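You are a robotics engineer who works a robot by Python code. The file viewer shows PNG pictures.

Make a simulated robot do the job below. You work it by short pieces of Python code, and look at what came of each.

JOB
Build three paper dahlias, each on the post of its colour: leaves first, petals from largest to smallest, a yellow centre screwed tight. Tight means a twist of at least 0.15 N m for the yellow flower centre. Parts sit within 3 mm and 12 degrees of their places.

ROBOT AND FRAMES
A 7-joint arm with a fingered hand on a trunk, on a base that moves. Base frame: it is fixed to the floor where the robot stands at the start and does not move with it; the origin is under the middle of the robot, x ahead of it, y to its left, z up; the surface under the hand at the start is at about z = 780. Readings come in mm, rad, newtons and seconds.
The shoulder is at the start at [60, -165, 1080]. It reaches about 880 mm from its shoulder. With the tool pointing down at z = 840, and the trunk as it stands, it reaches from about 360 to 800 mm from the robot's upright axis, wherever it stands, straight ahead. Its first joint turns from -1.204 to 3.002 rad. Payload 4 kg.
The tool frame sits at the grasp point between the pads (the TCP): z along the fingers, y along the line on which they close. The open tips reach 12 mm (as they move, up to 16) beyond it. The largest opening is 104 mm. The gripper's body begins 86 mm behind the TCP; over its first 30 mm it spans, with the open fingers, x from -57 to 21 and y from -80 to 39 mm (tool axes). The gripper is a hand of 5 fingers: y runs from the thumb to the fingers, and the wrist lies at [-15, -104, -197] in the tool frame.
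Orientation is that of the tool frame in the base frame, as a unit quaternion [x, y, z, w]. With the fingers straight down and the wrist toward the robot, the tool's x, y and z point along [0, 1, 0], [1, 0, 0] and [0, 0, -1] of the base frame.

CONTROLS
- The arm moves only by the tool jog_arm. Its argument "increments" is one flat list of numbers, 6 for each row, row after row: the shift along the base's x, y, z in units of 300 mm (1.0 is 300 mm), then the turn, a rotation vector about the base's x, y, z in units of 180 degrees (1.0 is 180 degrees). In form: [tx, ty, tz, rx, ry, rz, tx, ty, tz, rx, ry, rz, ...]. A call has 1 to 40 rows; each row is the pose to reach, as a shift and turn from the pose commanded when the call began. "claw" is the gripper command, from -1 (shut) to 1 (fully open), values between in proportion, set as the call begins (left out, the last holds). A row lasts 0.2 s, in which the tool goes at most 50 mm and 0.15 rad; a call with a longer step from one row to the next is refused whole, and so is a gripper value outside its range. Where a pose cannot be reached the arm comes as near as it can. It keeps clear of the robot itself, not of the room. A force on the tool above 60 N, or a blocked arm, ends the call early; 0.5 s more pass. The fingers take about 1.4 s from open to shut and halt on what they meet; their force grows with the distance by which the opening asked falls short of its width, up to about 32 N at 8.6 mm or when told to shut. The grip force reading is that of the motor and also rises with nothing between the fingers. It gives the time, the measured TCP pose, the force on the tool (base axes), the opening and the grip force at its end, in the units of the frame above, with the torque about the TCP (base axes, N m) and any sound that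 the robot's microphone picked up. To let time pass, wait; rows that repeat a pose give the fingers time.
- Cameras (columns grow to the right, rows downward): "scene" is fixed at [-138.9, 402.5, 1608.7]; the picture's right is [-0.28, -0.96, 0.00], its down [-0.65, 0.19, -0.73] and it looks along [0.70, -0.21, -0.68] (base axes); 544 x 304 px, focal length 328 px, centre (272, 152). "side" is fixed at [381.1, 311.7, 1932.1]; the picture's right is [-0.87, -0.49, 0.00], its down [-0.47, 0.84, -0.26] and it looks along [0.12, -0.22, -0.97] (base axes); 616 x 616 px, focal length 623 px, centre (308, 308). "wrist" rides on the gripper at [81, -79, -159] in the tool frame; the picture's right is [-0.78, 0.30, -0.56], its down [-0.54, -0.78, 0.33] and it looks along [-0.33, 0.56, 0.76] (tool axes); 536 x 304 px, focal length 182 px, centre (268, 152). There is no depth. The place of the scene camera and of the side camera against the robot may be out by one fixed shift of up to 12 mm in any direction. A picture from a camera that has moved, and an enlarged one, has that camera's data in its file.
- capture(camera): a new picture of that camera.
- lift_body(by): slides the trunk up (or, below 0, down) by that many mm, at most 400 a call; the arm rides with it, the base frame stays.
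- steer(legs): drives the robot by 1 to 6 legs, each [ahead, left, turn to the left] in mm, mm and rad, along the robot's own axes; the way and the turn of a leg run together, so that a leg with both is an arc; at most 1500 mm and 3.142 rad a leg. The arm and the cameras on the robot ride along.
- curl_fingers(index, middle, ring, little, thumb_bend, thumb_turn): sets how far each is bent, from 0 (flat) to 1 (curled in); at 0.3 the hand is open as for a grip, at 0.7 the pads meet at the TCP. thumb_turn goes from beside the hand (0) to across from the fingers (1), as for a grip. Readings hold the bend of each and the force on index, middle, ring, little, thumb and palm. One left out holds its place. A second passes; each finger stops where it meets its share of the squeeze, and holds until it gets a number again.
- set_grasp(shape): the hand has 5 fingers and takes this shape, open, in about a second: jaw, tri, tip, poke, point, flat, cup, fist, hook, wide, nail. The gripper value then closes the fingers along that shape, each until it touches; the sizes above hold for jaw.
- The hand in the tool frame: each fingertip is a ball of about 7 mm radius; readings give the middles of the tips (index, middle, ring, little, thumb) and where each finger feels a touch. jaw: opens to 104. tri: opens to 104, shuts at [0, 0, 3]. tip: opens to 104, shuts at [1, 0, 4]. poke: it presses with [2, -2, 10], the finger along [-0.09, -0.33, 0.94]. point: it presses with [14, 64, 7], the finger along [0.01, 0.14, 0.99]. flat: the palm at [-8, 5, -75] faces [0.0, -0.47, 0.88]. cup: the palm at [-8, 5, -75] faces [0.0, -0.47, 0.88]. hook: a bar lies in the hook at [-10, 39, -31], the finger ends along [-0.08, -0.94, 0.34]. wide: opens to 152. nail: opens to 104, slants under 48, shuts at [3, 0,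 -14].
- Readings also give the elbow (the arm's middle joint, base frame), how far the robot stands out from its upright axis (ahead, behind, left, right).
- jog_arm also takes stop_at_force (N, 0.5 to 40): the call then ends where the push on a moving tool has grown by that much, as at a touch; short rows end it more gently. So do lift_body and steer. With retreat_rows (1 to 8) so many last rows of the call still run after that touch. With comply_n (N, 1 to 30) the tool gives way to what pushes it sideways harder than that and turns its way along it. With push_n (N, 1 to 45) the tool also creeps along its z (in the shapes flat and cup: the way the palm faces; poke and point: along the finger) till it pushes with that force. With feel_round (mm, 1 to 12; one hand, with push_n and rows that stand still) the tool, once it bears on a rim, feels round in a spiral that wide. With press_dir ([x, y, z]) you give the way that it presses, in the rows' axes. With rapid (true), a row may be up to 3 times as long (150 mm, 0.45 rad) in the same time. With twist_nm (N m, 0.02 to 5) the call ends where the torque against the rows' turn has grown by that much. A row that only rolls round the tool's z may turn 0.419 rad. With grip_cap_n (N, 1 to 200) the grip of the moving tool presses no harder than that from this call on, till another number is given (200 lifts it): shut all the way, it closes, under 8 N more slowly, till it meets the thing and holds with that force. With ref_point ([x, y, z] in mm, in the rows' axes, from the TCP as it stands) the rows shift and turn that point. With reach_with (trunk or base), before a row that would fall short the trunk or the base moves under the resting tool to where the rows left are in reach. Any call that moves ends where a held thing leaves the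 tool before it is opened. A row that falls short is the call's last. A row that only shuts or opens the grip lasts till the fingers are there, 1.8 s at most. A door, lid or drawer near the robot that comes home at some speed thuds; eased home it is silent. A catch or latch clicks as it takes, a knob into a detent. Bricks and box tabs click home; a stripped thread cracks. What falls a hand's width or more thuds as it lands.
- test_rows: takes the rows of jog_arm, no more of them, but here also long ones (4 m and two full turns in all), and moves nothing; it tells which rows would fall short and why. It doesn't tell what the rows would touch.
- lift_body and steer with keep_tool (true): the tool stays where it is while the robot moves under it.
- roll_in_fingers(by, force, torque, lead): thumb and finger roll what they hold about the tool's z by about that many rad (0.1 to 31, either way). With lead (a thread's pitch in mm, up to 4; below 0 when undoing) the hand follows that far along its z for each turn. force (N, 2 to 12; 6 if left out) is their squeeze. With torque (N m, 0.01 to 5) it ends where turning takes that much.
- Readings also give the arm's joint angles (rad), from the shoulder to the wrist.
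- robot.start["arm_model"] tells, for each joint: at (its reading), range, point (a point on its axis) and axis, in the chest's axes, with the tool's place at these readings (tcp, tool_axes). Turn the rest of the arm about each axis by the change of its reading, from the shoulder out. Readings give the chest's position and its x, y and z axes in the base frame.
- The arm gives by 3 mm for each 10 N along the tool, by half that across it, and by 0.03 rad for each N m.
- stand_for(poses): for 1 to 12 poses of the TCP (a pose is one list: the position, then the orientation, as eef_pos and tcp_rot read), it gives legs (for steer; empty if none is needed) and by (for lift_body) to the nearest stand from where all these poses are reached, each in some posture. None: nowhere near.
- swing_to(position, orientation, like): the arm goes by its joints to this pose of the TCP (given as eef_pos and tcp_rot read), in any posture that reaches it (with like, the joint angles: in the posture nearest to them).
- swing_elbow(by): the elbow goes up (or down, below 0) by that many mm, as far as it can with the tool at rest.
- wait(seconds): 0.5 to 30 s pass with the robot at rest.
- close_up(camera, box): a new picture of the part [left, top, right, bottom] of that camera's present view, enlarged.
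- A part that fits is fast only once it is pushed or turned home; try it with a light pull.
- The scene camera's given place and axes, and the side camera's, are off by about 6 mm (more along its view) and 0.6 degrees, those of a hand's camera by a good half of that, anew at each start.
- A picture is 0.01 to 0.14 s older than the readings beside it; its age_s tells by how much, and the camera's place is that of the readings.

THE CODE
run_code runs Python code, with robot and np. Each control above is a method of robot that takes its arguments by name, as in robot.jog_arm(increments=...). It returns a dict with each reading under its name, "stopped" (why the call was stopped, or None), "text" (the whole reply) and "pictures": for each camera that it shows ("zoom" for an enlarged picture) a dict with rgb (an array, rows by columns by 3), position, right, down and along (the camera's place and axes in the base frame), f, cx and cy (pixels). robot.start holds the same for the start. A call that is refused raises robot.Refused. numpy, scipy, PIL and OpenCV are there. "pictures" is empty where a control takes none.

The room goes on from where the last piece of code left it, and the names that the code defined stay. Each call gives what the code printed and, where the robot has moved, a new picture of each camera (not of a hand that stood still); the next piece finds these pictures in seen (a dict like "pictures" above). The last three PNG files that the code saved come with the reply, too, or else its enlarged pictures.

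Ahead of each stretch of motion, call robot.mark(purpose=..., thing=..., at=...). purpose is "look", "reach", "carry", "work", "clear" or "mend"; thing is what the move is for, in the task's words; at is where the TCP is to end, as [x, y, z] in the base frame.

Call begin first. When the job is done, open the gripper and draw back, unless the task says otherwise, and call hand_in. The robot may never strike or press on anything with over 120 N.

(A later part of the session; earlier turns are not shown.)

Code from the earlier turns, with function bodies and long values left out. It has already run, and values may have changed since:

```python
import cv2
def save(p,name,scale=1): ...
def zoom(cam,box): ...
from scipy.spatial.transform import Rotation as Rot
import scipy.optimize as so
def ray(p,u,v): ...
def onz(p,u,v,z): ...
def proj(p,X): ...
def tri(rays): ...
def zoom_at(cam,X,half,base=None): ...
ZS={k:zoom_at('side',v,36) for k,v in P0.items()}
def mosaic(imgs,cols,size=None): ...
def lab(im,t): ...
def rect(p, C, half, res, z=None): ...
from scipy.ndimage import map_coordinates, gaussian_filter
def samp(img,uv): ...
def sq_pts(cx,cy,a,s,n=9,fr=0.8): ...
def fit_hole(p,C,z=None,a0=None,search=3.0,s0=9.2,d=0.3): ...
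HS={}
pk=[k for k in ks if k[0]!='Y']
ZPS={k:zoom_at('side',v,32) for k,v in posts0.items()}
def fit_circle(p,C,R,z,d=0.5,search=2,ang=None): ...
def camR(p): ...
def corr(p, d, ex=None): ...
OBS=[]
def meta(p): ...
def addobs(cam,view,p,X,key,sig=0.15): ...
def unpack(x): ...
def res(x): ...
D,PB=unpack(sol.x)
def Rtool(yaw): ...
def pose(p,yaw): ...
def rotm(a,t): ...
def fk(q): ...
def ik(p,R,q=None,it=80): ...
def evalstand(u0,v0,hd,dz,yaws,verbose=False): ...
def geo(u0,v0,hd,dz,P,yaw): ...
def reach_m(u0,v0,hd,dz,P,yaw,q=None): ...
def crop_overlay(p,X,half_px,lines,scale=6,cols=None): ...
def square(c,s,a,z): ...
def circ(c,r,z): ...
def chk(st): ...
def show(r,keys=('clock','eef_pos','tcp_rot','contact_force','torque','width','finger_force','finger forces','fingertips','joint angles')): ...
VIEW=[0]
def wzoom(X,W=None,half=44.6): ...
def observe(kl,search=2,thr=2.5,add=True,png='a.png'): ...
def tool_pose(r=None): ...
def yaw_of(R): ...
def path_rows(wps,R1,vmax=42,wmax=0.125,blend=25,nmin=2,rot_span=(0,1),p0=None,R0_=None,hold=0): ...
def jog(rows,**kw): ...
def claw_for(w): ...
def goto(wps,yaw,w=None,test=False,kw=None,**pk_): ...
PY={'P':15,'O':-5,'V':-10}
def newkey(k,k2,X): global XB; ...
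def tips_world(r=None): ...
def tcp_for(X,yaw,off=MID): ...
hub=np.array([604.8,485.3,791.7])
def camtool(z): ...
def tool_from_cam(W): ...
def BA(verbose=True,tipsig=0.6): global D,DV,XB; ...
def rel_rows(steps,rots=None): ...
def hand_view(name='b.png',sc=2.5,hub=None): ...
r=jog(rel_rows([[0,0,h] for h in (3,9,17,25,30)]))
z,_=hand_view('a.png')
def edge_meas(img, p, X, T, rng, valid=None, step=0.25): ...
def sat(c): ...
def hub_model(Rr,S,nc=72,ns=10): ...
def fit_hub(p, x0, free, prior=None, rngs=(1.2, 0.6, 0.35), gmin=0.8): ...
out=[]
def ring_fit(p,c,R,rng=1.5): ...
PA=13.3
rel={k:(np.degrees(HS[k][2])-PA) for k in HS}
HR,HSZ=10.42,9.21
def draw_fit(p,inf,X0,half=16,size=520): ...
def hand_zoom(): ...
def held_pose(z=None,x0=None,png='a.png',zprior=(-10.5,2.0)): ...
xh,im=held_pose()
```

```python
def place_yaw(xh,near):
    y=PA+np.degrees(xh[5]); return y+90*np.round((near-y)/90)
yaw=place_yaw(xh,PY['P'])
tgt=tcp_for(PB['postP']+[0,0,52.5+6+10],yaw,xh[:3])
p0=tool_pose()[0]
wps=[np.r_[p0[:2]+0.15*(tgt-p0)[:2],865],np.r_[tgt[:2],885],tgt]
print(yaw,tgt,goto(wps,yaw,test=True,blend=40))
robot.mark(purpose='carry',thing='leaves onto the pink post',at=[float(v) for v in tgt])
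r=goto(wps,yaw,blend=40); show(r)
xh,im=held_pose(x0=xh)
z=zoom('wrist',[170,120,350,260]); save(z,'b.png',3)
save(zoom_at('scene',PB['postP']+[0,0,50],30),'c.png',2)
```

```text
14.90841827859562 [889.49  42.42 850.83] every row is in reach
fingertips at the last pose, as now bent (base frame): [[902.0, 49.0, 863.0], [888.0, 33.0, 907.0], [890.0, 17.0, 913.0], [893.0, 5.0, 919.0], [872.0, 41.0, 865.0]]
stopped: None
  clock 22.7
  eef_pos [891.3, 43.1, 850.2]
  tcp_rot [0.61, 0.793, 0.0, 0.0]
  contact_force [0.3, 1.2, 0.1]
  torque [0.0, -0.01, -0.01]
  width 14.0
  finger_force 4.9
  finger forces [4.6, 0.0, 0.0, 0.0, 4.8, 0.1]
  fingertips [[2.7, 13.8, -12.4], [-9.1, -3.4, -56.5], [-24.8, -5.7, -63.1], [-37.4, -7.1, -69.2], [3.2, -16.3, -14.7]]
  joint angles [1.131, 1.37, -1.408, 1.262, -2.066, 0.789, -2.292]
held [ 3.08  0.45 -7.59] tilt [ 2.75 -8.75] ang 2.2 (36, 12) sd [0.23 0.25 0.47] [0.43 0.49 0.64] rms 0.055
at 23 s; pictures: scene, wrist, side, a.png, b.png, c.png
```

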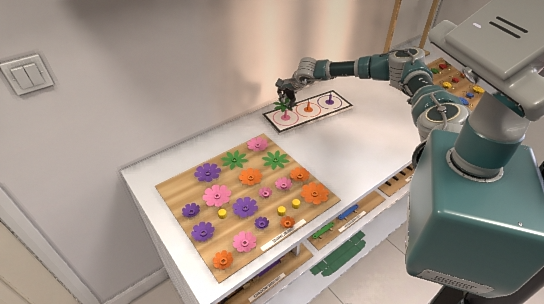

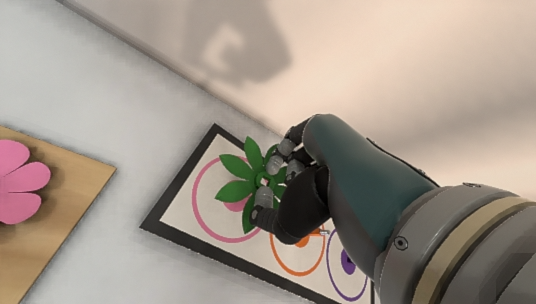

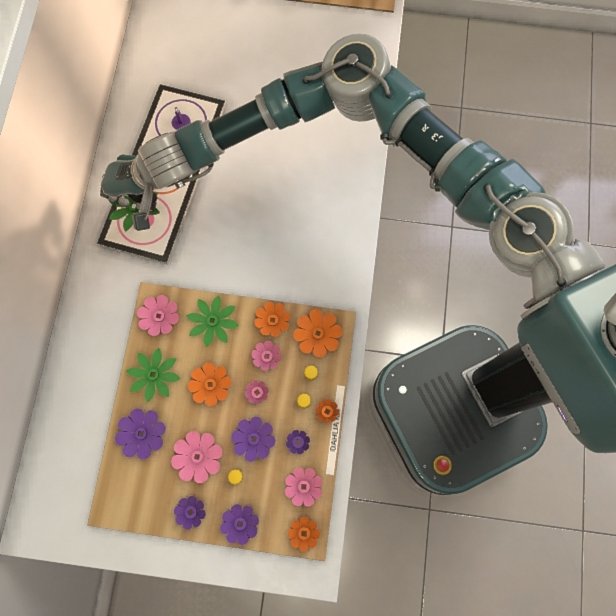

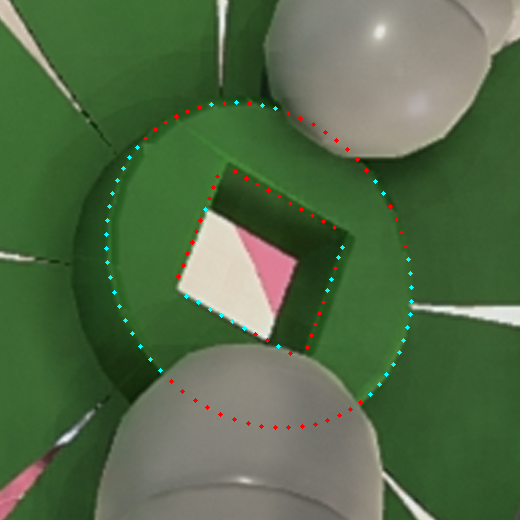

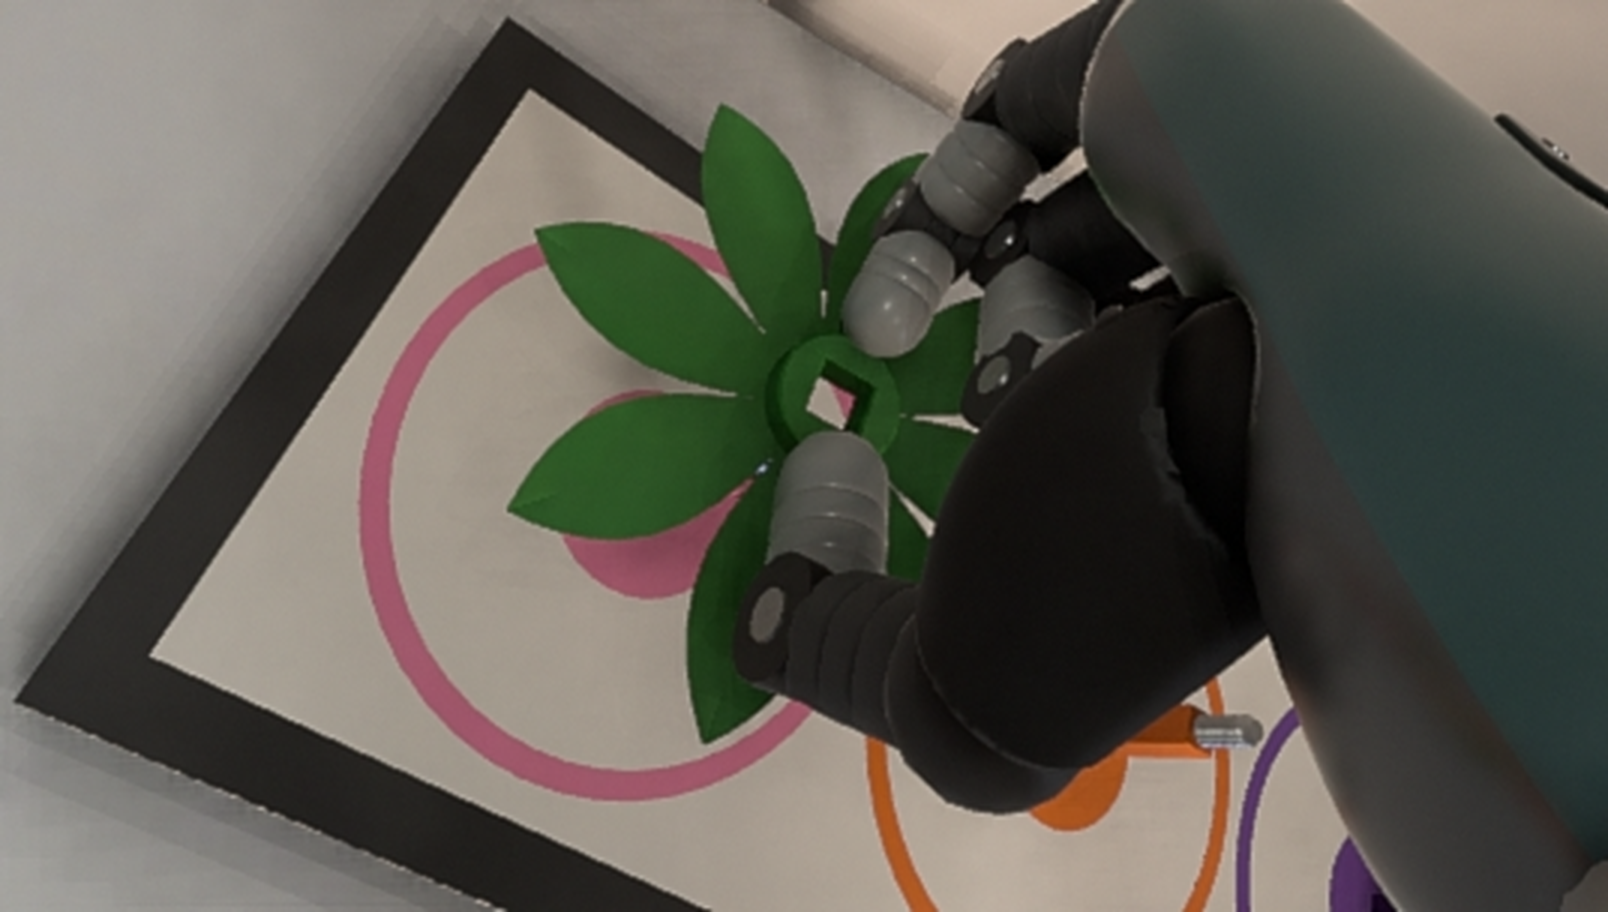

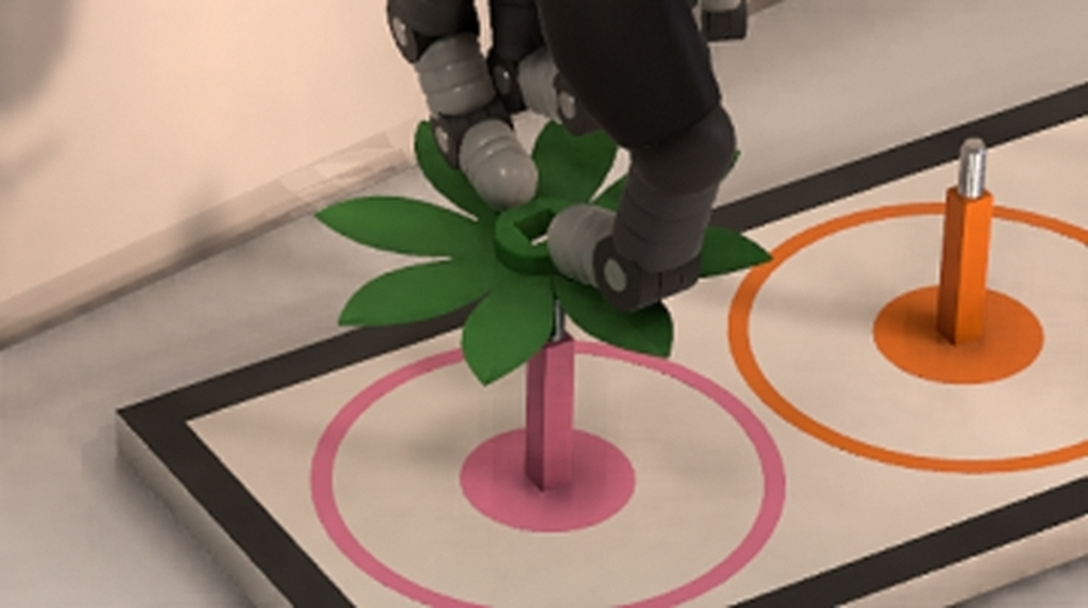

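```python
zh=hand_zoom(); zs_=zoom_at('scene',PB['postP']+[0,0,45],40)
def boost(im): return (255*(im/255.)**0.55).astype(np.uint8)
zt=camtool(zh)
a=crop_overlay(zt,xh[:3],105,[],scale=3.7)
b=crop_overlay(corr(zs_,D['scene']),PB['postP']+[0,0,68],30,[],scale=3.7*3.5)
save(mosaic([boost(cv2.resize(a,(770,770))),boost(cv2.resize(b,(770,770)))],2),'a.png')
# mat border from the start side picture
zb=zoom('side',[80,70,280,270]); 
for uv in [(246,44),(447,95),(268,594),(52,534),(256,62),(425,106),(257,572),(77,523)]:
    X=onz(corr(zb,D['side']),*uv,PB['postP'][2])-PB['postO']; a_=np.radians(PA)
    print(np.array([X[0]*np.cos(a_)+X[1]*np.sin(a_),-X[0]*np.sin(a_)+X[1]*np.cos(a_)]))
```

```text
[  71.61 -184.8 ]
[ -72.07 -184.99]
[-72.63 185.39]
[ 72.1  184.94]
[  60.45 -173.44]
[ -60.36 -172.85]
[-61.16 173.43]
[ 59.5  173.61]
at 23 s; pictures: a.png
```

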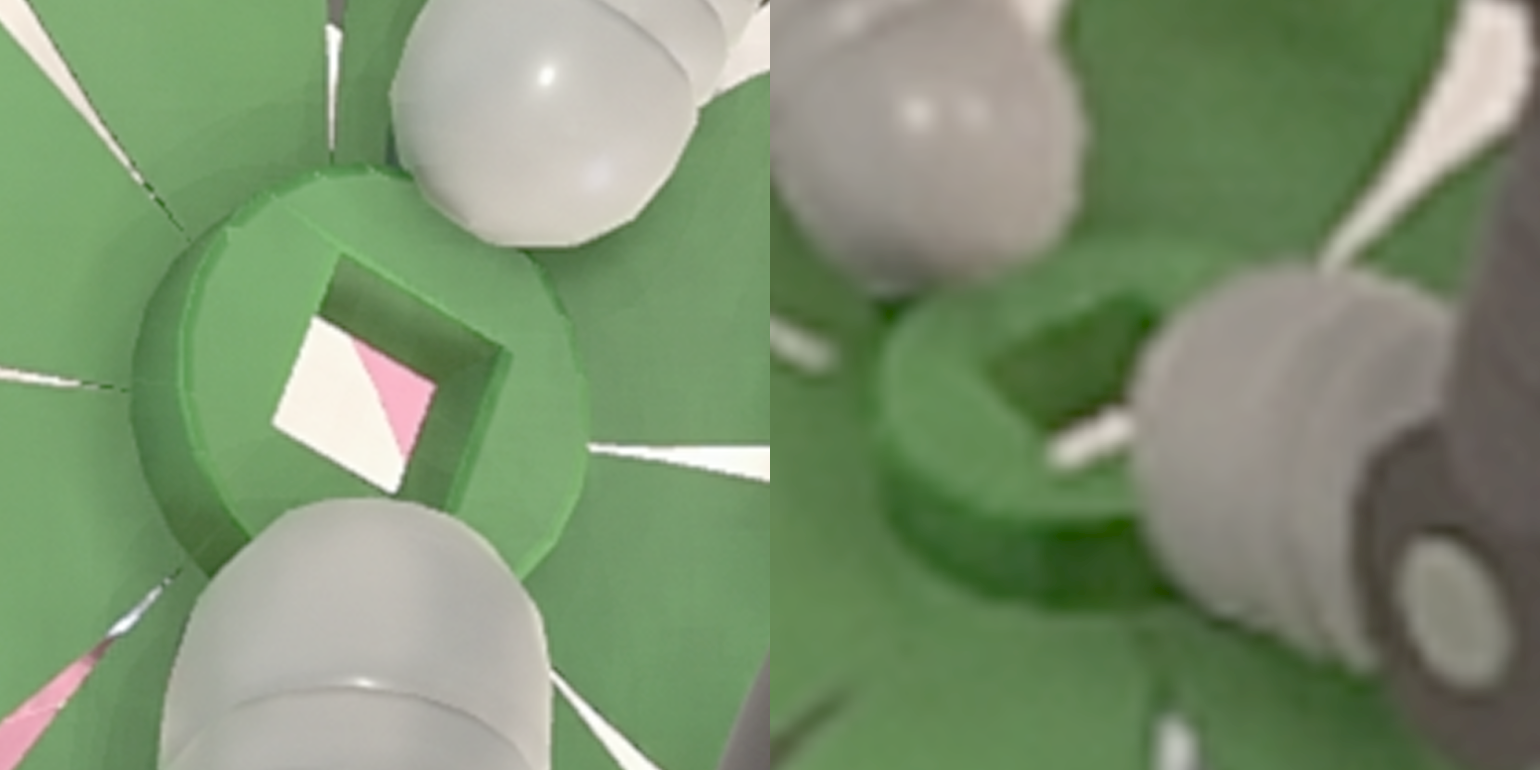

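```python
def shift_cam(p,e,C):
    # move camera by world shift e[:3], rotate about C by e[3:] mrad
    R=Rot.from_rotvec(np.array(e[3:6])*1e-3).as_matrix(); q=dict(p)
    q.update(position=C+R@(p['position']-C)+np.array(e[:3]),right=R@p['right'],down=R@p['down'],along=R@p['along']); return q
POST={k:PB['post'+k].copy() for k in 'POV'}
def mat_model(border=True):
    X=[];T=[]
    for k in 'POV':
        for R,n in ((20,40),(49,120),(54,120)):
            th=np.arange(n)*2*np.pi/n
            X.append(POST[k]+np.c_[R*np.cos(th),R*np.sin(th),0*th]);T.append(np.c_[-np.sin(th),np.cos(th),0*th])
    a=np.radians(PA);e1=np.array([np.cos(a),np.sin(a),0]);e2=np.array([-e1[1],e1[0],0])
    if border:
      for s in (-1,1):
        t=np.linspace(-168,168,70);X.append(POST['O']+s*60*e1+t[:,None]*e2);T.append(np.tile(e2,(70,1)))
        t=np.linspace(-56,56,28);X.append(POST['O']+s*173*e2+t[:,None]*e1);T.append(np.tile(e1,(28,1)))
    return np.concatenate(X),np.concatenate(T)
MX,MT=mat_model()
def reg_mat(pics,C,sig=(3,3,3,3,3,3),rngs=(3.5,1.5,0.7),e0=None):
    imgs=[gaussian_filter(p['rgb'].astype(float),(0.8,0.8,0)) for p in pics]; e=np.zeros(6) if e0 is None else np.array(e0,float)
    for rg in rngs:
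        M=[]
        for img,p in zip(imgs,pics):
            q=shift_cam(p,e,C); w=(MX-q['position'])@q['along']; uv0=proj(q,MX); H,W=img.shape[:2]
            m=(w>50)&(uv0[:,0]>5)&(uv0[:,0]<W-5)&(uv0[:,1]>5)&(uv0[:,1]<H-5)
            ppm=p['f']/np.median(w[m])
            uv,n,g,ca,cb=edge_meas(img,q,MX[m],MT[m],max(rg*ppm*0.8,1.2))
            br=np.where((ca.sum(1)>cb.sum(1))[:,None],ca,cb)
            ok=(g>4)&(sat(br)<0.33)&(br.mean(1)>90)
            M.append((MX[m][ok],uv[ok],n[ok],ppm))
        def res(e): return np.concatenate([((proj(shift_cam(p,e,C),X)-uv)*n).sum(1)/ppm/(0.12 if rg<1 else 0.4) for p,(X,uv,n,ppm) in zip(pics,M)]+[e/np.array(sig)])
        sol=so.least_squares(res,e,loss='cauchy'); e=sol.x
    r=sol.fun[:-6]
    return e,dict(n=int((np.abs(r)<2).sum()),tot=len(r),rms=np.sqrt(np.mean(r[np.abs(r)<2]**2))*0.12,sd=np.sqrt(np.diag(np.linalg.inv(sol.jac.T@sol.jac))))
def hub_model2(Rr,S,H,nc=72,ns=10):
    X,T,h=hub_model(Rr,S,nc,ns); kind=h.astype(int)
    return np.r_[X,X[h]-[0,0,H],X[~h]-[0,0,H-0.9]],np.r_[T,T[h],T[~h]],np.r_[kind,np.full(h.sum(),2),np.full((~h).sum(),3)]
def hub_pts(x):
    X,T,kind=hub_model2(*x[6:9]); R=Rot.from_rotvec([x[3],x[4],0]).as_matrix()@rotm([0,0,1],x[5])
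    return X@R.T+x[:3],T@R.T,kind,X,R
def hub_vis(x,p):
    Xw,T,kind,X,R=hub_pts(x); d=(p['position']-x[:3])@R; d=d/d[2]
    top=X[:,:2]-X[:,2:]*d[:2]
    vis=np.ones(len(X),bool)
    vis[kind==2]=np.abs(top[kind==2]).max(1)<x[7]/2-0.5
    vis[kind==3]=np.linalg.norm(top[kind==3],axis=1)>x[6]+1.0
    return vis
def fit_hub2(pics,x0,free,prior,rngs=(1.5,1.0,0.6,0.4),wts=None,usebot=True):
    lin=[gaussian_filter(p['rgb'].astype(float),(1.0,1.0,0)) for p in pics]
    imgs=[16*np.sqrt(i) for i in lin]; x=np.array(x0,float); free=list(free); wts=wts or [1]*len(pics)
    for rg in rngs:
        M=[]
        for img,p,wt in zip(imgs,pics,wts):
            ppm=p['f']/((x[:3]-p['position'])@p['along']); X,T,kind,_,_=hub_pts(x)
            uv,n,g,ca,cb=edge_meas(img,p,X,T,max(rg*ppm,1.0)); ca=(ca/16)**2;cb=(cb/16)**2
            h=(kind==1)|(kind==2)
            ok=hub_vis(x,p)&(g>0.9)&np.where(h,np.maximum(sat(ca),sat(cb))>0.3,np.minimum(sat(ca),sat(cb))>0.27)
            if not usebot: ok&=kind<3
            M.append((uv,n,np.sqrt(np.minimum(g,5)/5)*ok*wt*np.where(kind==3,0.5,1),ppm))
        sg=0.1 if rg<0.7 else 0.25
        def res(y):
            xx=x.copy();xx[free]=y;X=hub_pts(xx)[0]
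            return np.concatenate([((proj(p,X)-uv)*n).sum(1)/ppm*w/sg for p,(uv,n,w,ppm) in zip(pics,M)]+[[(xx[i]-m)/s for i,(m,s) in prior.items()]])
        sol=so.least_squares(res,x[free],loss='cauchy',f_scale=1.5,x_scale=np.array([1,1,1,.05,.05,.05,1,1,1])[free]); x[free]=sol.x
    X=hub_pts(x)[0]; infs=[]
    for p,(uv,n,w,ppm) in zip(pics,M):
        rr=((proj(p,X)-uv)*n).sum(1)/ppm; v=hub_vis(x,p); inl=(w>0)&(np.abs(rr)<0.25)
        infs.append(dict(X=X[v],uv=uv[v],inl=inl[v],n=int(inl.sum()),tot=int((w>0).sum())))
    return x,infs,np.sqrt(np.diag(np.linalg.inv(sol.jac.T@sol.jac)))
zw=zoom('wrist',[160,150,338,251]); zw2=zoom('wrist',[160,200,338,301])
C=POST['P']+[0,0,50]
ew,inf=reg_mat([corr(zw,D['wrist']),corr(zw2,D['wrist'])],C); print(ew,inf)
es,inf=reg_mat([corr(zs_,D['scene'])],POST['P'],sig=(2,2,0.01,.01,.01,.01)); print(es,inf)
pw=shift_cam(corr(zh,D['wrist']),ew,C); ps=shift_cam(corr(zs_,D['scene']),es,POST['P'])
def tool_of(pw_,zt_):
    R=camR(pw_)@camR(zt_).T; return pw_['position']-R@zt_['position'],R
tp,tR=tool_of(pw,camtool(zh)); print(tp,yaw_of(Rot.from_matrix(tR)),tR[:,2])
X0=tp+tR@[3.3,0,-9.5]
for pics in ([pw],[pw,ps]):
  for fr in ([0,1,2,3,4,5],[0,1,2,3,4,5,7,8]):
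    x,infs,sd=fit_hub2(pics,[*X0,0,0,np.radians(PA),10.43,9.3,5.6],fr,{2:(X0[2],3),3:(0,.15),4:(0,.15),7:(9.3,.3),8:(5.6,.6)})
    print(x[:3]-POST['P'],np.degrees(x[3:6]),x[6:],[(i['n'],i['tot']) for i in infs],sd[:3],'tool',(x[:3]-tp)@tR)
save(mosaic([boost(draw_fit(p,i,x[:3],size=700)) for p,i in zip(pics,infs)],2),'a.png')
```

```text
[ 1.48  0.75 -1.15 -0.5  -1.02  0.49] {'n': 553, 'tot': 649, 'rms': np.float64(0.09457808173136642), 'sd': array([0.04, 0.02, 0.07, 0.42, 0.74, 0.19])}
[ 0.78 -0.26 -0.61  0.    0.   -0.  ] {'n': 687, 'tot': 715, 'rms': np.float64(0.08527365003715619), 'sd': array([0.13, 0.05, 0.1 , 0.01, 0.01, 0.01])}
[892.62  44.48 849.65] 14.923780324361596 [ 0.  0. -1.]
[ 1.26  3.2  69.94] [-4.34  1.97 14.16] [10.43  9.3   5.6 ] [(88, 118)] [0.37 0.2  0.59] tool [  4.86  -1.51 -11.35]
[ 4.03  1.36 65.54] [-2.68 -0.8  14.09] [10.43  9.85  6.86] [(106, 120)] [0.39 0.19 0.58] tool [ 2.36  0.7  -6.96]
[ 2.96  2.06 66.96] [-5.41 -0.84 11.44] [10.43  9.3   5.6 ] [(81, 120), (56, 91)] [0.09 0.04 0.08] tool [ 3.32 -0.16 -8.38]
[ 3.12  1.78 66.77] [-3.26 -1.3  13.54] [10.43  9.75  6.27] [(92, 116), (69, 89)] [0.07 0.03 0.07] tool [ 3.   -0.07 -8.19]
at 23 s; pictures: a.png
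```

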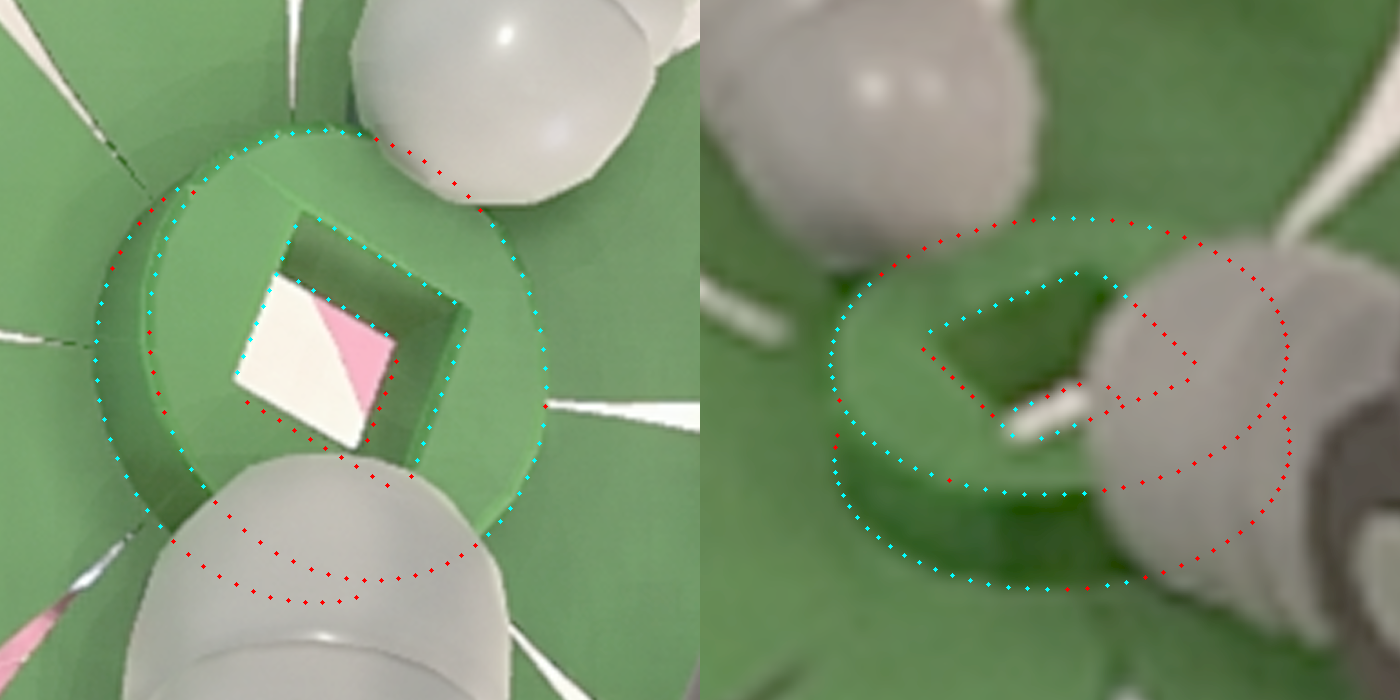

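```python
robot.mark(purpose='carry',thing='leaves onto the pink post',at=[888.5,42,831])
d=np.array([-3.1,-1.7,0])
r=jog(rel_rows([d*0.7+[0,0,-1],d+[0,0,-3],d+[0,0,-7],d+[0,0,-11],d+[0,0,-15],d+[0,0,-18],d+[0,0,-19.5]]),stop_at_force=2.0); show(r)
HM=[10.43,9.5,6.0]
def measure(post,xt,png='a.png',zsig=2.5,scene=True):
    # xt: guess of hub in tool frame (x,y,z, tiltx,tilty world, world angle)
    zh=hand_zoom(); C=POST[post]+[0,0,50]
    Wn=corr(zh,D['wrist']); u,v=proj(Wn,POST[post])
    u=np.clip(u+10,89,536-89)
    zw=zoom('wrist',[u-89,150,u+89,251]); zw2=zoom('wrist',[u-89,200,u+89,301])
    ew,i1=reg_mat([corr(zw,D['wrist']),corr(zw2,D['wrist'])],C)
    pw=shift_cam(Wn,ew,C); tp,tR=tool_of(pw,camtool(zh)); X0=tp+tR@np.array(xt[:3])
    pics=[pw]
    if scene:
        zs_=zoom_at('scene',(POST[post]+X0)/2+[0,0,8],40)
        es,i2=reg_mat([corr(zs_,D['scene'])],POST[post],sig=(2,2,2,.01,.01,.01)); pics.append(shift_cam(corr(zs_,D['scene']),es,POST[post]))
    else: es=None;i2={'n':0}
    x,infs,sd=fit_hub2(pics,[*X0,*xt[3:6],*HM],[0,1,2,3,4,5],{2:(X0[2],zsig),3:(0,.12),4:(0,.12)})
    xt2=np.r_[(x[:3]-tp)@tR,x[3:6]]
    print('reg',ew,i1['n'],es,i2['n'],'tool',tp,round(yaw_of(Rot.from_matrix(tR)),1))
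    print('hub-post',x[:3]-POST[post],'tilt',np.degrees(x[3:5]),'dang',round((np.degrees(x[5])-PA+45)%90-45,1),[(i['n'],i['tot']) for i in infs],'in tool',xt2[:3])
    im=mosaic([boost(draw_fit(p,i,x[:3],size=600,half=20)) for p,i in zip(pics,infs)],2)
    if png: save(im,png)
    return dict(x=x,xt=xt2,off=x[:3]-POST[post],tp=tp,tR=tR,pics=pics,im=im)
m=measure('P',[3.1,-0.1,-8.3,-0.07,-0.02,np.radians(13)])
```

```text
stopped: None
  clock 24.5
  eef_pos [885.4, 41.1, 830.7]
  tcp_rot [0.61, 0.793, -0.001, 0.0]
  contact_force [-0.4, 1.0, -0.8]
  torque [-0.01, -0.03, -0.03]
  width 14.0
  finger_force 4.9
  finger forces [4.7, 0.1, 0.0, 0.1, 4.7, 0.0]
  fingertips [[2.7, 13.8, -12.4], [-9.1, -3.4, -56.5], [-24.8, -5.7, -63.1], [-37.4, -7.1, -69.2], [3.2, -16.3, -14.7]]
  joint angles [1.093, 1.361, -1.422, 1.257, -2.086, 0.745, -2.253]
reg [ 2.39  0.5  -1.44  4.21 -1.39  1.9 ] 166 [ 0.75 -0.25 -0.54  0.    0.   -0.  ] 635 tool [888.78  42.5  828.62] 14.9
hub-post [-1.48  0.03 46.86] tilt [-1.06 -0.13] dang -9.4 [(78, 101), (53, 74)] in tool [ 3.48 -0.75 -9.29]
at 25 s; pictures: scene, wrist, side, a.png
```

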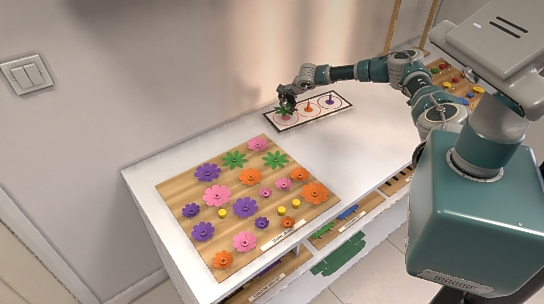

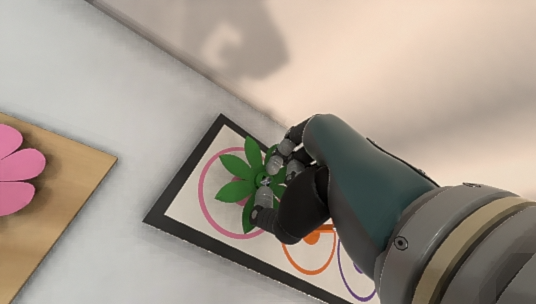

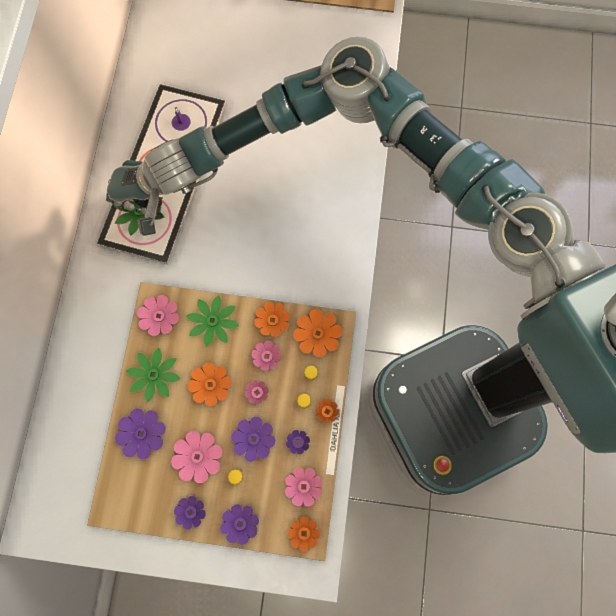

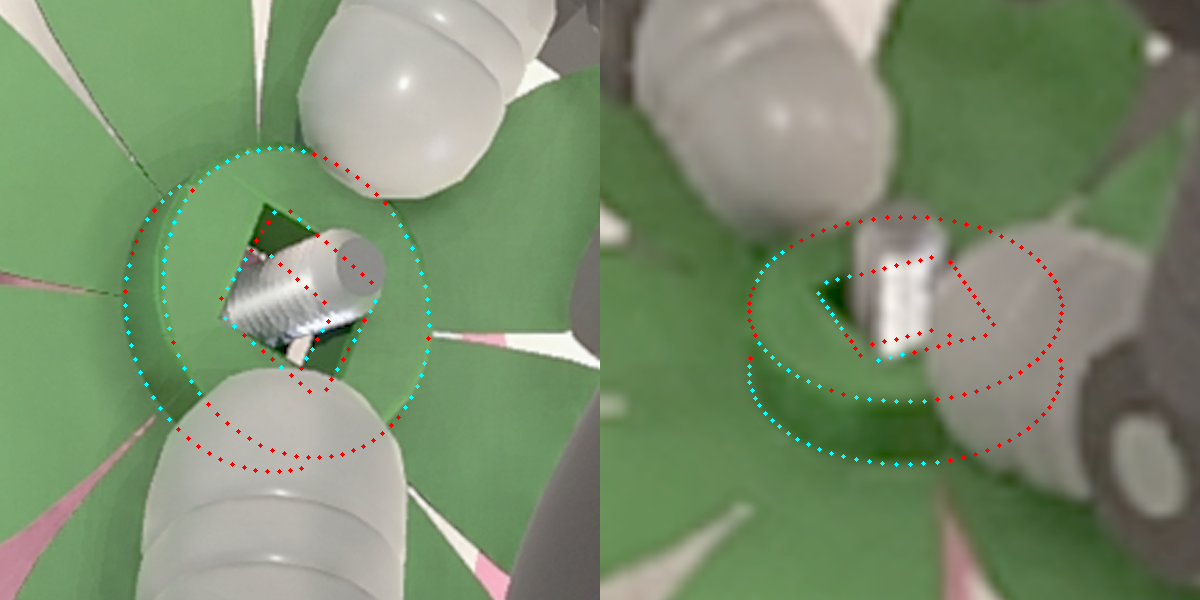

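```python
zh=hand_zoom(); Wn=corr(zh,D['wrist']); print(proj(Wn,POST['P']))
zw=zoom('wrist',[160,150,338,251]); zw2=zoom('wrist',[160,200,338,301])
print(zw['rgb'][150,100],zw2['rgb'][100,150])
for rngs in ((3.5,1.5,0.7),(5,3.5,2.5,1.5,0.7)):
    ew,inf=reg_mat([corr(zw,D['wrist']),corr(zw2,D['wrist'])],C,rngs=rngs); print(ew,inf)
def draw_mat(p):
    im=cv2.resize(p['rgb'],None,fx=2,fy=2,interpolation=cv2.INTER_CUBIC)
    for a in proj(p,MX)*2-0.5:
        if np.abs(a).max()<3000: cv2.circle(im,(int(round(a[0])),int(round(a[1]))),1,(0,255,255),-1)
    return im
save(draw_mat(shift_cam(corr(zw,D['wrist']),ew,C)),'a.png')
print(tool_of(shift_cam(Wn,ew,C),camtool(zh))[0])
```

```text
[140.23 195.  ]
[173 165 153] [170 162 150]
[ 2.24  0.84 -0.69 -2.05 -0.73  2.73] {'n': 392, 'tot': 466, 'rms': np.float64(0.10044583811075909), 'sd': array([0.05, 0.03, 0.09, 0.56, 0.88, 0.24])}
[ 2.23  0.84 -0.69 -2.05 -0.76  2.73] {'n': 390, 'tot': 466, 'rms': np.float64(0.09921147463521339), 'sd': array([0.05, 0.03, 0.09, 0.56, 0.87, 0.24])}
[888.62  42.77 829.4 ]
at 25 s; pictures: a.png
```

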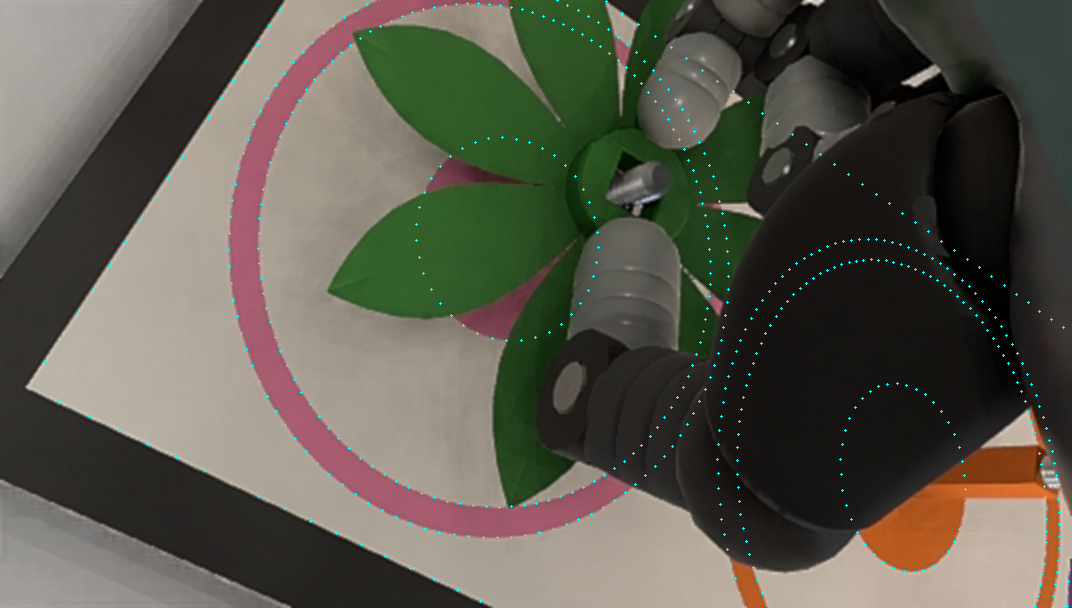

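```python
def near_axis(p,uv,a,b,r):
    A,B=proj(p,a),proj(p,b); ppm=p['f']/((a-p['position'])@p['along'])
    t=np.clip((uv-A)@(B-A)/((B-A)@(B-A)),0,1); return np.linalg.norm(uv-A-t[:,None]*(B-A),axis=1)<r*ppm
def fit_hub2(pics,x0,free,prior,rngs=(1.5,1.0,0.6,0.4),wts=None,usebot=True,stud=None):
    lin=[gaussian_filter(p['rgb'].astype(float),(1.0,1.0,0)) for p in pics]
    imgs=[16*np.sqrt(i) for i in lin]; x=np.array(x0,float); free=list(free); wts=wts or [1]*len(pics)
    for rg in rngs:
        M=[]
        for img,p,wt in zip(imgs,pics,wts):
            ppm=p['f']/((x[:3]-p['position'])@p['along']); X,T,kind,_,_=hub_pts(x)
            uv,n,g,ca,cb=edge_meas(img,p,X,T,max(rg*ppm,1.0)); ca=(ca/16)**2;cb=(cb/16)**2
            h=(kind==1)|(kind==2)
            ok=hub_vis(x,p)&(g>0.9)&np.where(h,np.maximum(sat(ca),sat(cb))>0.3,np.minimum(sat(ca),sat(cb))>0.27)
            if not usebot: ok&=kind<3
            if stud is not None and x[2]-8<stud[2]+53:
                ok&=(kind!=2)&~near_axis(p,proj(p,X),np.r_[stud[:2],x[2]-1],stud+[0,0,52],4.2 if x[2]>stud[2]+39 else 6.3)
            M.append((uv,n,np.sqrt(np.minimum(g,5)/5)*ok*wt*np.where(kind==3,0.5,1),ppm))
        sg=0.1 if rg<0.7 else 0.25
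        def res(y):
            xx=x.copy();xx[free]=y;X=hub_pts(xx)[0]
            return np.concatenate([((proj(p,X)-uv)*n).sum(1)/ppm*w/sg for p,(uv,n,w,ppm) in zip(pics,M)]+[[(xx[i]-m)/s for i,(m,s) in prior.items()]])
        sol=so.least_squares(res,x[free],loss='cauchy',f_scale=1.5,x_scale=np.array([1,1,1,.05,.05,.05,1,1,1])[free]); x[free]=sol.x
    X=hub_pts(x)[0]; infs=[]
    for p,(uv,n,w,ppm) in zip(pics,M):
        rr=((proj(p,X)-uv)*n).sum(1)/ppm; v=hub_vis(x,p); inl=(w>0)&(np.abs(rr)<0.25)
        infs.append(dict(X=X[v],uv=uv[v],inl=inl[v],n=int(inl.sum()),tot=int((w>0).sum())))
    return x,infs,None
def wrist_reg(post):
    zh=hand_zoom(); C=POST[post]+[0,0,50]
    zw=zoom('wrist',[140,120,318,221]); zw2=zoom('wrist',[160,200,338,301])
    ew,i1=reg_mat([corr(zw,D['wrist']),corr(zw2,D['wrist'])],C,rngs=(5,3,1.5,0.7))
    pw=shift_cam(corr(zh,D['wrist']),ew,C); tp,tR=tool_of(pw,camtool(zh))
    return pw,tp,tR,ew,i1
def measure(post,xt,png='a.png',zsig=2.5,scene=True):
    pw,tp,tR,ew,i1=wrist_reg(post); X0=tp+tR@np.array(xt[:3]); pics=[pw]
    if scene:
        zs_=zoom_at('scene',(POST[post]+X0)/2+[0,0,8],40)
        es,i2=reg_mat([corr(zs_,D['scene'])],POST[post],sig=(2,2,2,.01,.01,.01)); pics.append(shift_cam(corr(zs_,D['scene']),es,POST[post]))
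    else: es=None;i2={'n':0}
    x,infs,sd=fit_hub2(pics,[*X0,*xt[3:6],*HM],[0,1,2,3,4,5],{2:(X0[2],zsig),3:(0,.12),4:(0,.12),5:(xt[5],0.08)},stud=POST[post])
    xt2=np.r_[(x[:3]-tp)@tR,x[3:6]]
    print('reg',ew,i1['n'],es,i2['n'],'tool',tp,round(yaw_of(Rot.from_matrix(tR)),1))
    print('hub-post',x[:3]-POST[post],'tilt',np.degrees(x[3:5]),'dang',round((np.degrees(x[5])-PA+45)%90-45,1),[(i['n'],i['tot']) for i in infs],'in tool',xt2[:3])
    im=mosaic([boost(draw_fit(p,i,x[:3],size=600,half=20)) for p,i in zip(pics,infs)],2)
    if png: save(im,png)
    return dict(x=x,xt=xt2,off=x[:3]-POST[post],tp=tp,tR=tR,pics=pics,im=im)
m=measure('P',[3.1,-0.1,-8.3,-0.07,-0.02,np.radians(13)])
# overlay of the post model
ims=[]
for p in m['pics']:
    c=POST['P']; ims.append(boost(cv2.resize(crop_overlay(p,m['x'][:3],14*p['f']/((c-p['position'])@p['along']),[circ(c,3,c[2]+51),circ(c,2,c[2]+52.3),circ(c,3,c[2]+46)],scale=4 if p is m['pics'][0] else 14),(600,600))))
save(mosaic(ims,2),'b.png')
```

```text
reg [ 2.19  0.84 -0.6  -1.58 -1.61  2.97] 322 [ 0.82 -0.29 -0.6   0.    0.   -0.  ] 636 tool [888.59  42.78 829.49] 14.9
hub-post [-0.97  0.02 46.67] tilt [-2.19 -0.26] dang 1.1 [(71, 92), (38, 58)] in tool [ 2.97 -0.15 -8.24]
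at 25 s; pictures: a.png, b.png
```

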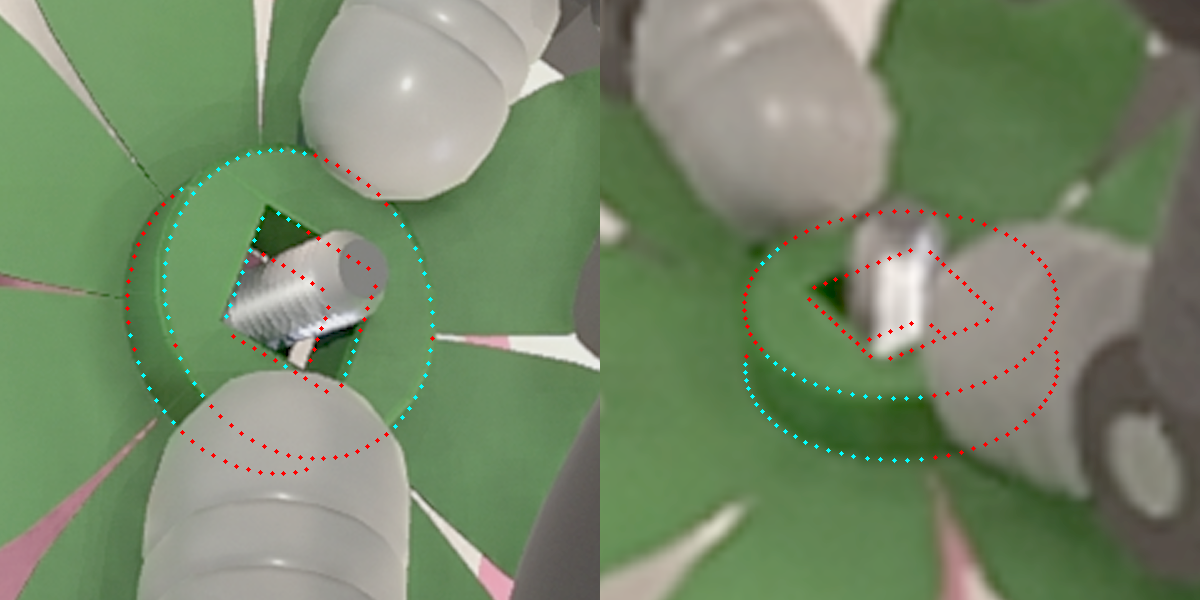

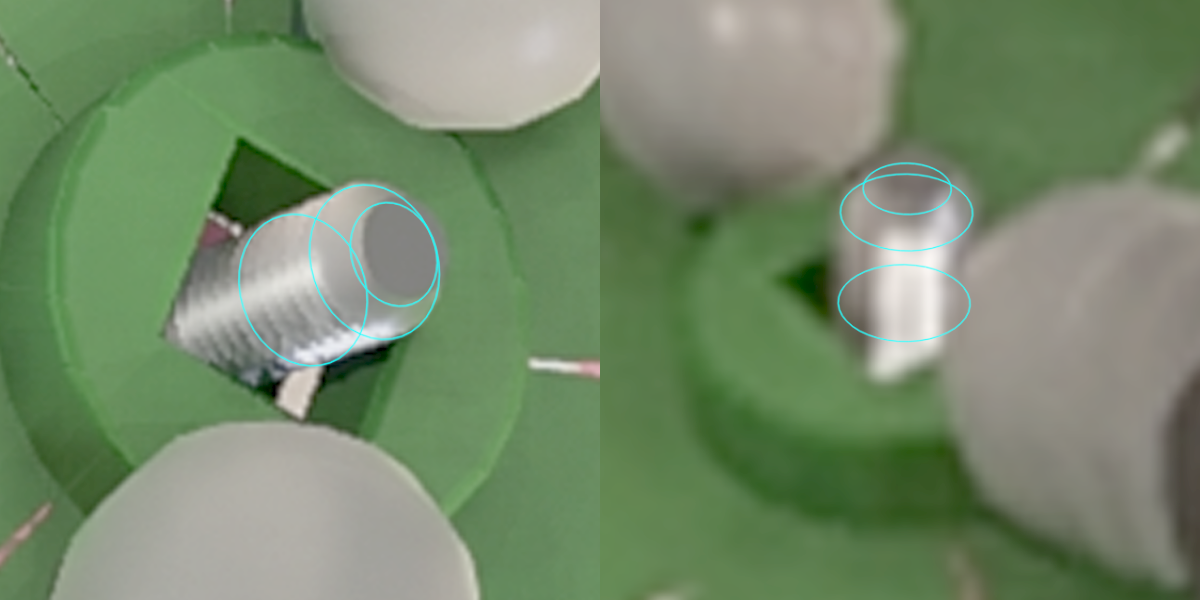

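```python
robot.mark(purpose='carry',thing='leaves onto the pink post',at=[889.5,42.5,790])
d=np.array([0.9,0,0])
zz=[0.5,1.5,2.7,4,6,9,13,18,23,28,33,37,39]
r=jog(rel_rows([d+[0,0,-h] for h in zz]),stop_at_force=2.0); show(r); print(r['text'][-200:])
m=measure('P',m['xt'])
```

```text
stopped: None
  clock 27.5
  eef_pos [887.7, 41.2, 791.2]
  tcp_rot [0.61, 0.793, -0.001, 0.0]
  contact_force [0.2, 0.1, 0.3]
  torque [0.0, 0.0, 0.01]
  width 13.9
  finger_force 4.6
  finger forces [4.6, 0.0, 0.1, 0.0, 5.2, 0.0]
  fingertips [[2.7, 13.8, -12.4], [-9.1, -3.4, -56.5], [-24.8, -5.7, -63.1], [-37.4, -7.1, -69.2], [3.2, -16.3, -14.7]]
  joint angles [1.028, 1.309, -1.442, 1.183, -2.103, 0.66, -2.222]
, heading: [82.3, -44.2, 0.965]
stands out: [581.0, 240.0, 240.0, 672.0]
chest position: [89.1, -47.6, 1174.8]
chest axes: [[0.5725, 0.8199, -0.0019], [-0.8199, 0.5725, 0.0044], [0.0047, -0.001, 1.0]]
reg [ 2.04  0.82 -1.71 -1.75 -0.23  2.09] 253 [ 0.82 -0.33 -0.69  0.    0.   -0.  ] 580 tool [890.03  42.16 790.63] 15.0
hub-post [ 0.83 -0.59  6.62] tilt [0.8  0.69] dang 1.2 [(50, 57), (34, 47)] in tool [ 2.88  0.2  -7.06]
at 27 s; pictures: scene, wrist, side, a.png
```

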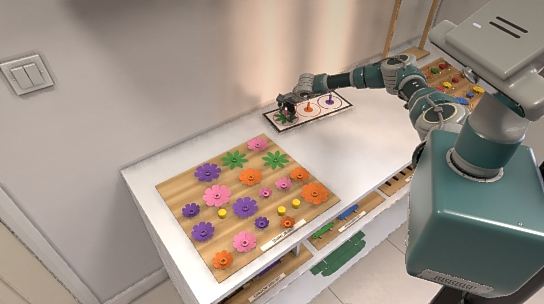

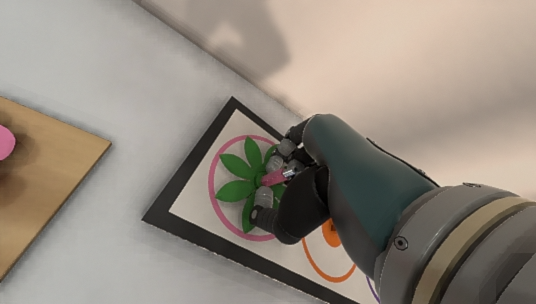

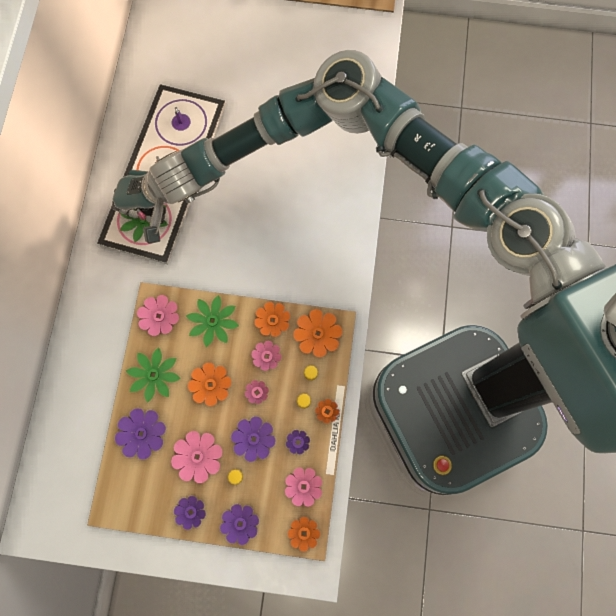

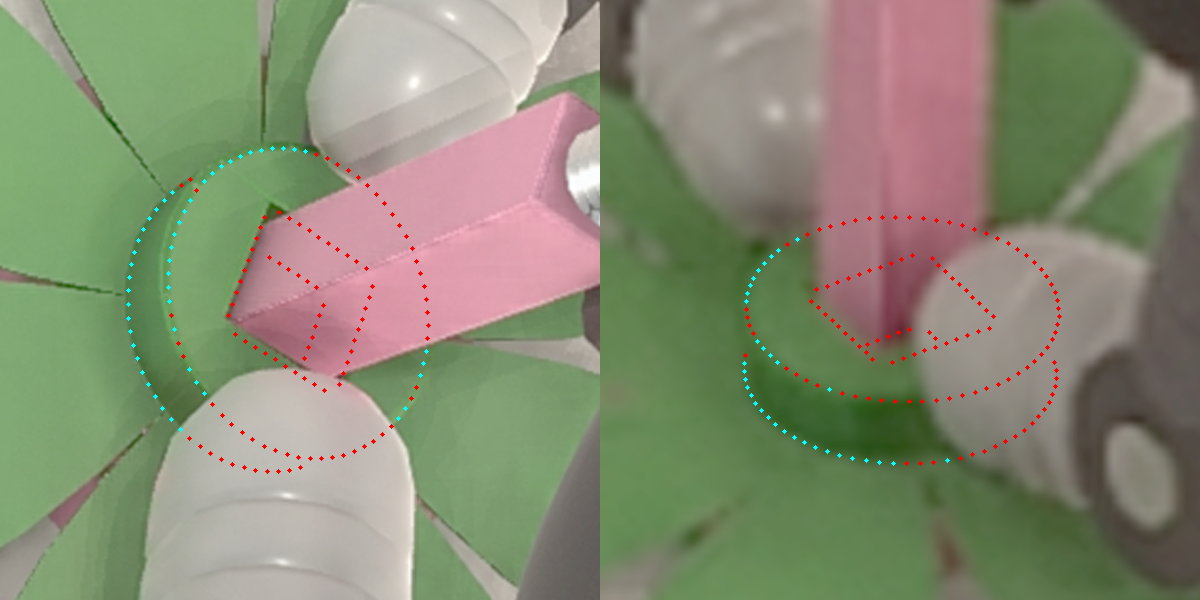

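```python
HUBT=np.array([2.6,0,-9.5])
def pick_yaw(k,post):
    r_=(rel[k]+30)%90-30
    return PY[post]+r_
def release_and_go(k,post,w=24,hover=22,yaw=None,name='part',wps_mid=None):
    robot.mark(purpose='clear',thing='part on its post',at=[float(v) for v in tool_pose()[0]])
    r=jog(rel_rows([[0,0,0]]),claw=claw_for(w))
    print('open',r['width'],r['contact_force'],r['stopped'])
    return go_pick(k,post,hover,yaw,name)
def go_pick(k,post,hover=22,yaw=None,name='part'):
    yaw=pick_yaw(k,post) if yaw is None else yaw
    tgt=tcp_for(PB[k]+[0,0,hover],yaw,HUBT); p0=tool_pose()[0]
    wps=[np.r_[p0[:2],885],np.r_[tgt[:2],850],tgt]
    t=goto(wps,yaw,test=True,blend=30,rot_span=(0.15,0.92))
    if not t.startswith('every'): print(t); return None
    robot.mark(purpose='reach',thing=name,at=[float(v) for v in tgt])
    r=goto(wps,yaw,blend=30,rot_span=(0.15,0.92)); print('at',r['eef_pos'],r['stopped'],'want',tgt,r['joint angles']); return r
def look_part(k,png='a.png',search=4):
    zh=wzoom(PB[k]); pc=corr(zh,D['wrist'])
    q,s=fit_hole(pc,PB[k],a0=HS[k][2],search=search,s0=9.3)
    x,infs,_=fit_hub2([pc],[q[0],q[1],PB[k][2],0,0,q[2],*HM],[0,1,5],{},rngs=(0.8,0.5))
    tp,tR=tool_of(pc,camtool(zh)); xt=(x[:3]-tp)@tR
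    print(k,'seen-off',x[:2]-PB[k][:2],'ang',round(np.degrees(x[5]),1),round(np.degrees(HS[k][2]),1),'score',round(s,1),infs[0]['n'],infs[0]['tot'],'in tool',xt,'tool',tp)
    im=boost(draw_fit(pc,infs[0],x[:3],size=600,half=24))
    if png: save(im,png)
    good=s>2.5 and infs[0]['n']>50
    if good: VIEW[0]+=1; OBS.append(('wrist',VIEW[0],meta(zh),proj(pc,x[:3]),k,0.2))
    return dict(x=x,xt=xt,tp=tp,tR=tR,good=good,im=im)
r=release_and_go('P1','P',name='largest pink petals')
lp=look_part('P1')
save(zoom_at('scene',POST['P']+[0,0,20],30),'c.png',2)
```

```text
open 23.2 [-0.3, -0.3, -0.6] None
at [557.7, 380.0, 805.8] None want [558.97 380.88 802.87] [1.161, 0.616, -1.492, 1.559, -2.559, 1.41, -1.508]
P1 seen-off [-0.56  0.28] ang 20.6 21.1 score 7.7 109 143 in tool [ 1.06  0.02 14.  ] tool [557.9  382.53 804.37]
at 33 s; pictures: scene, wrist, side, a.png, c.png
```

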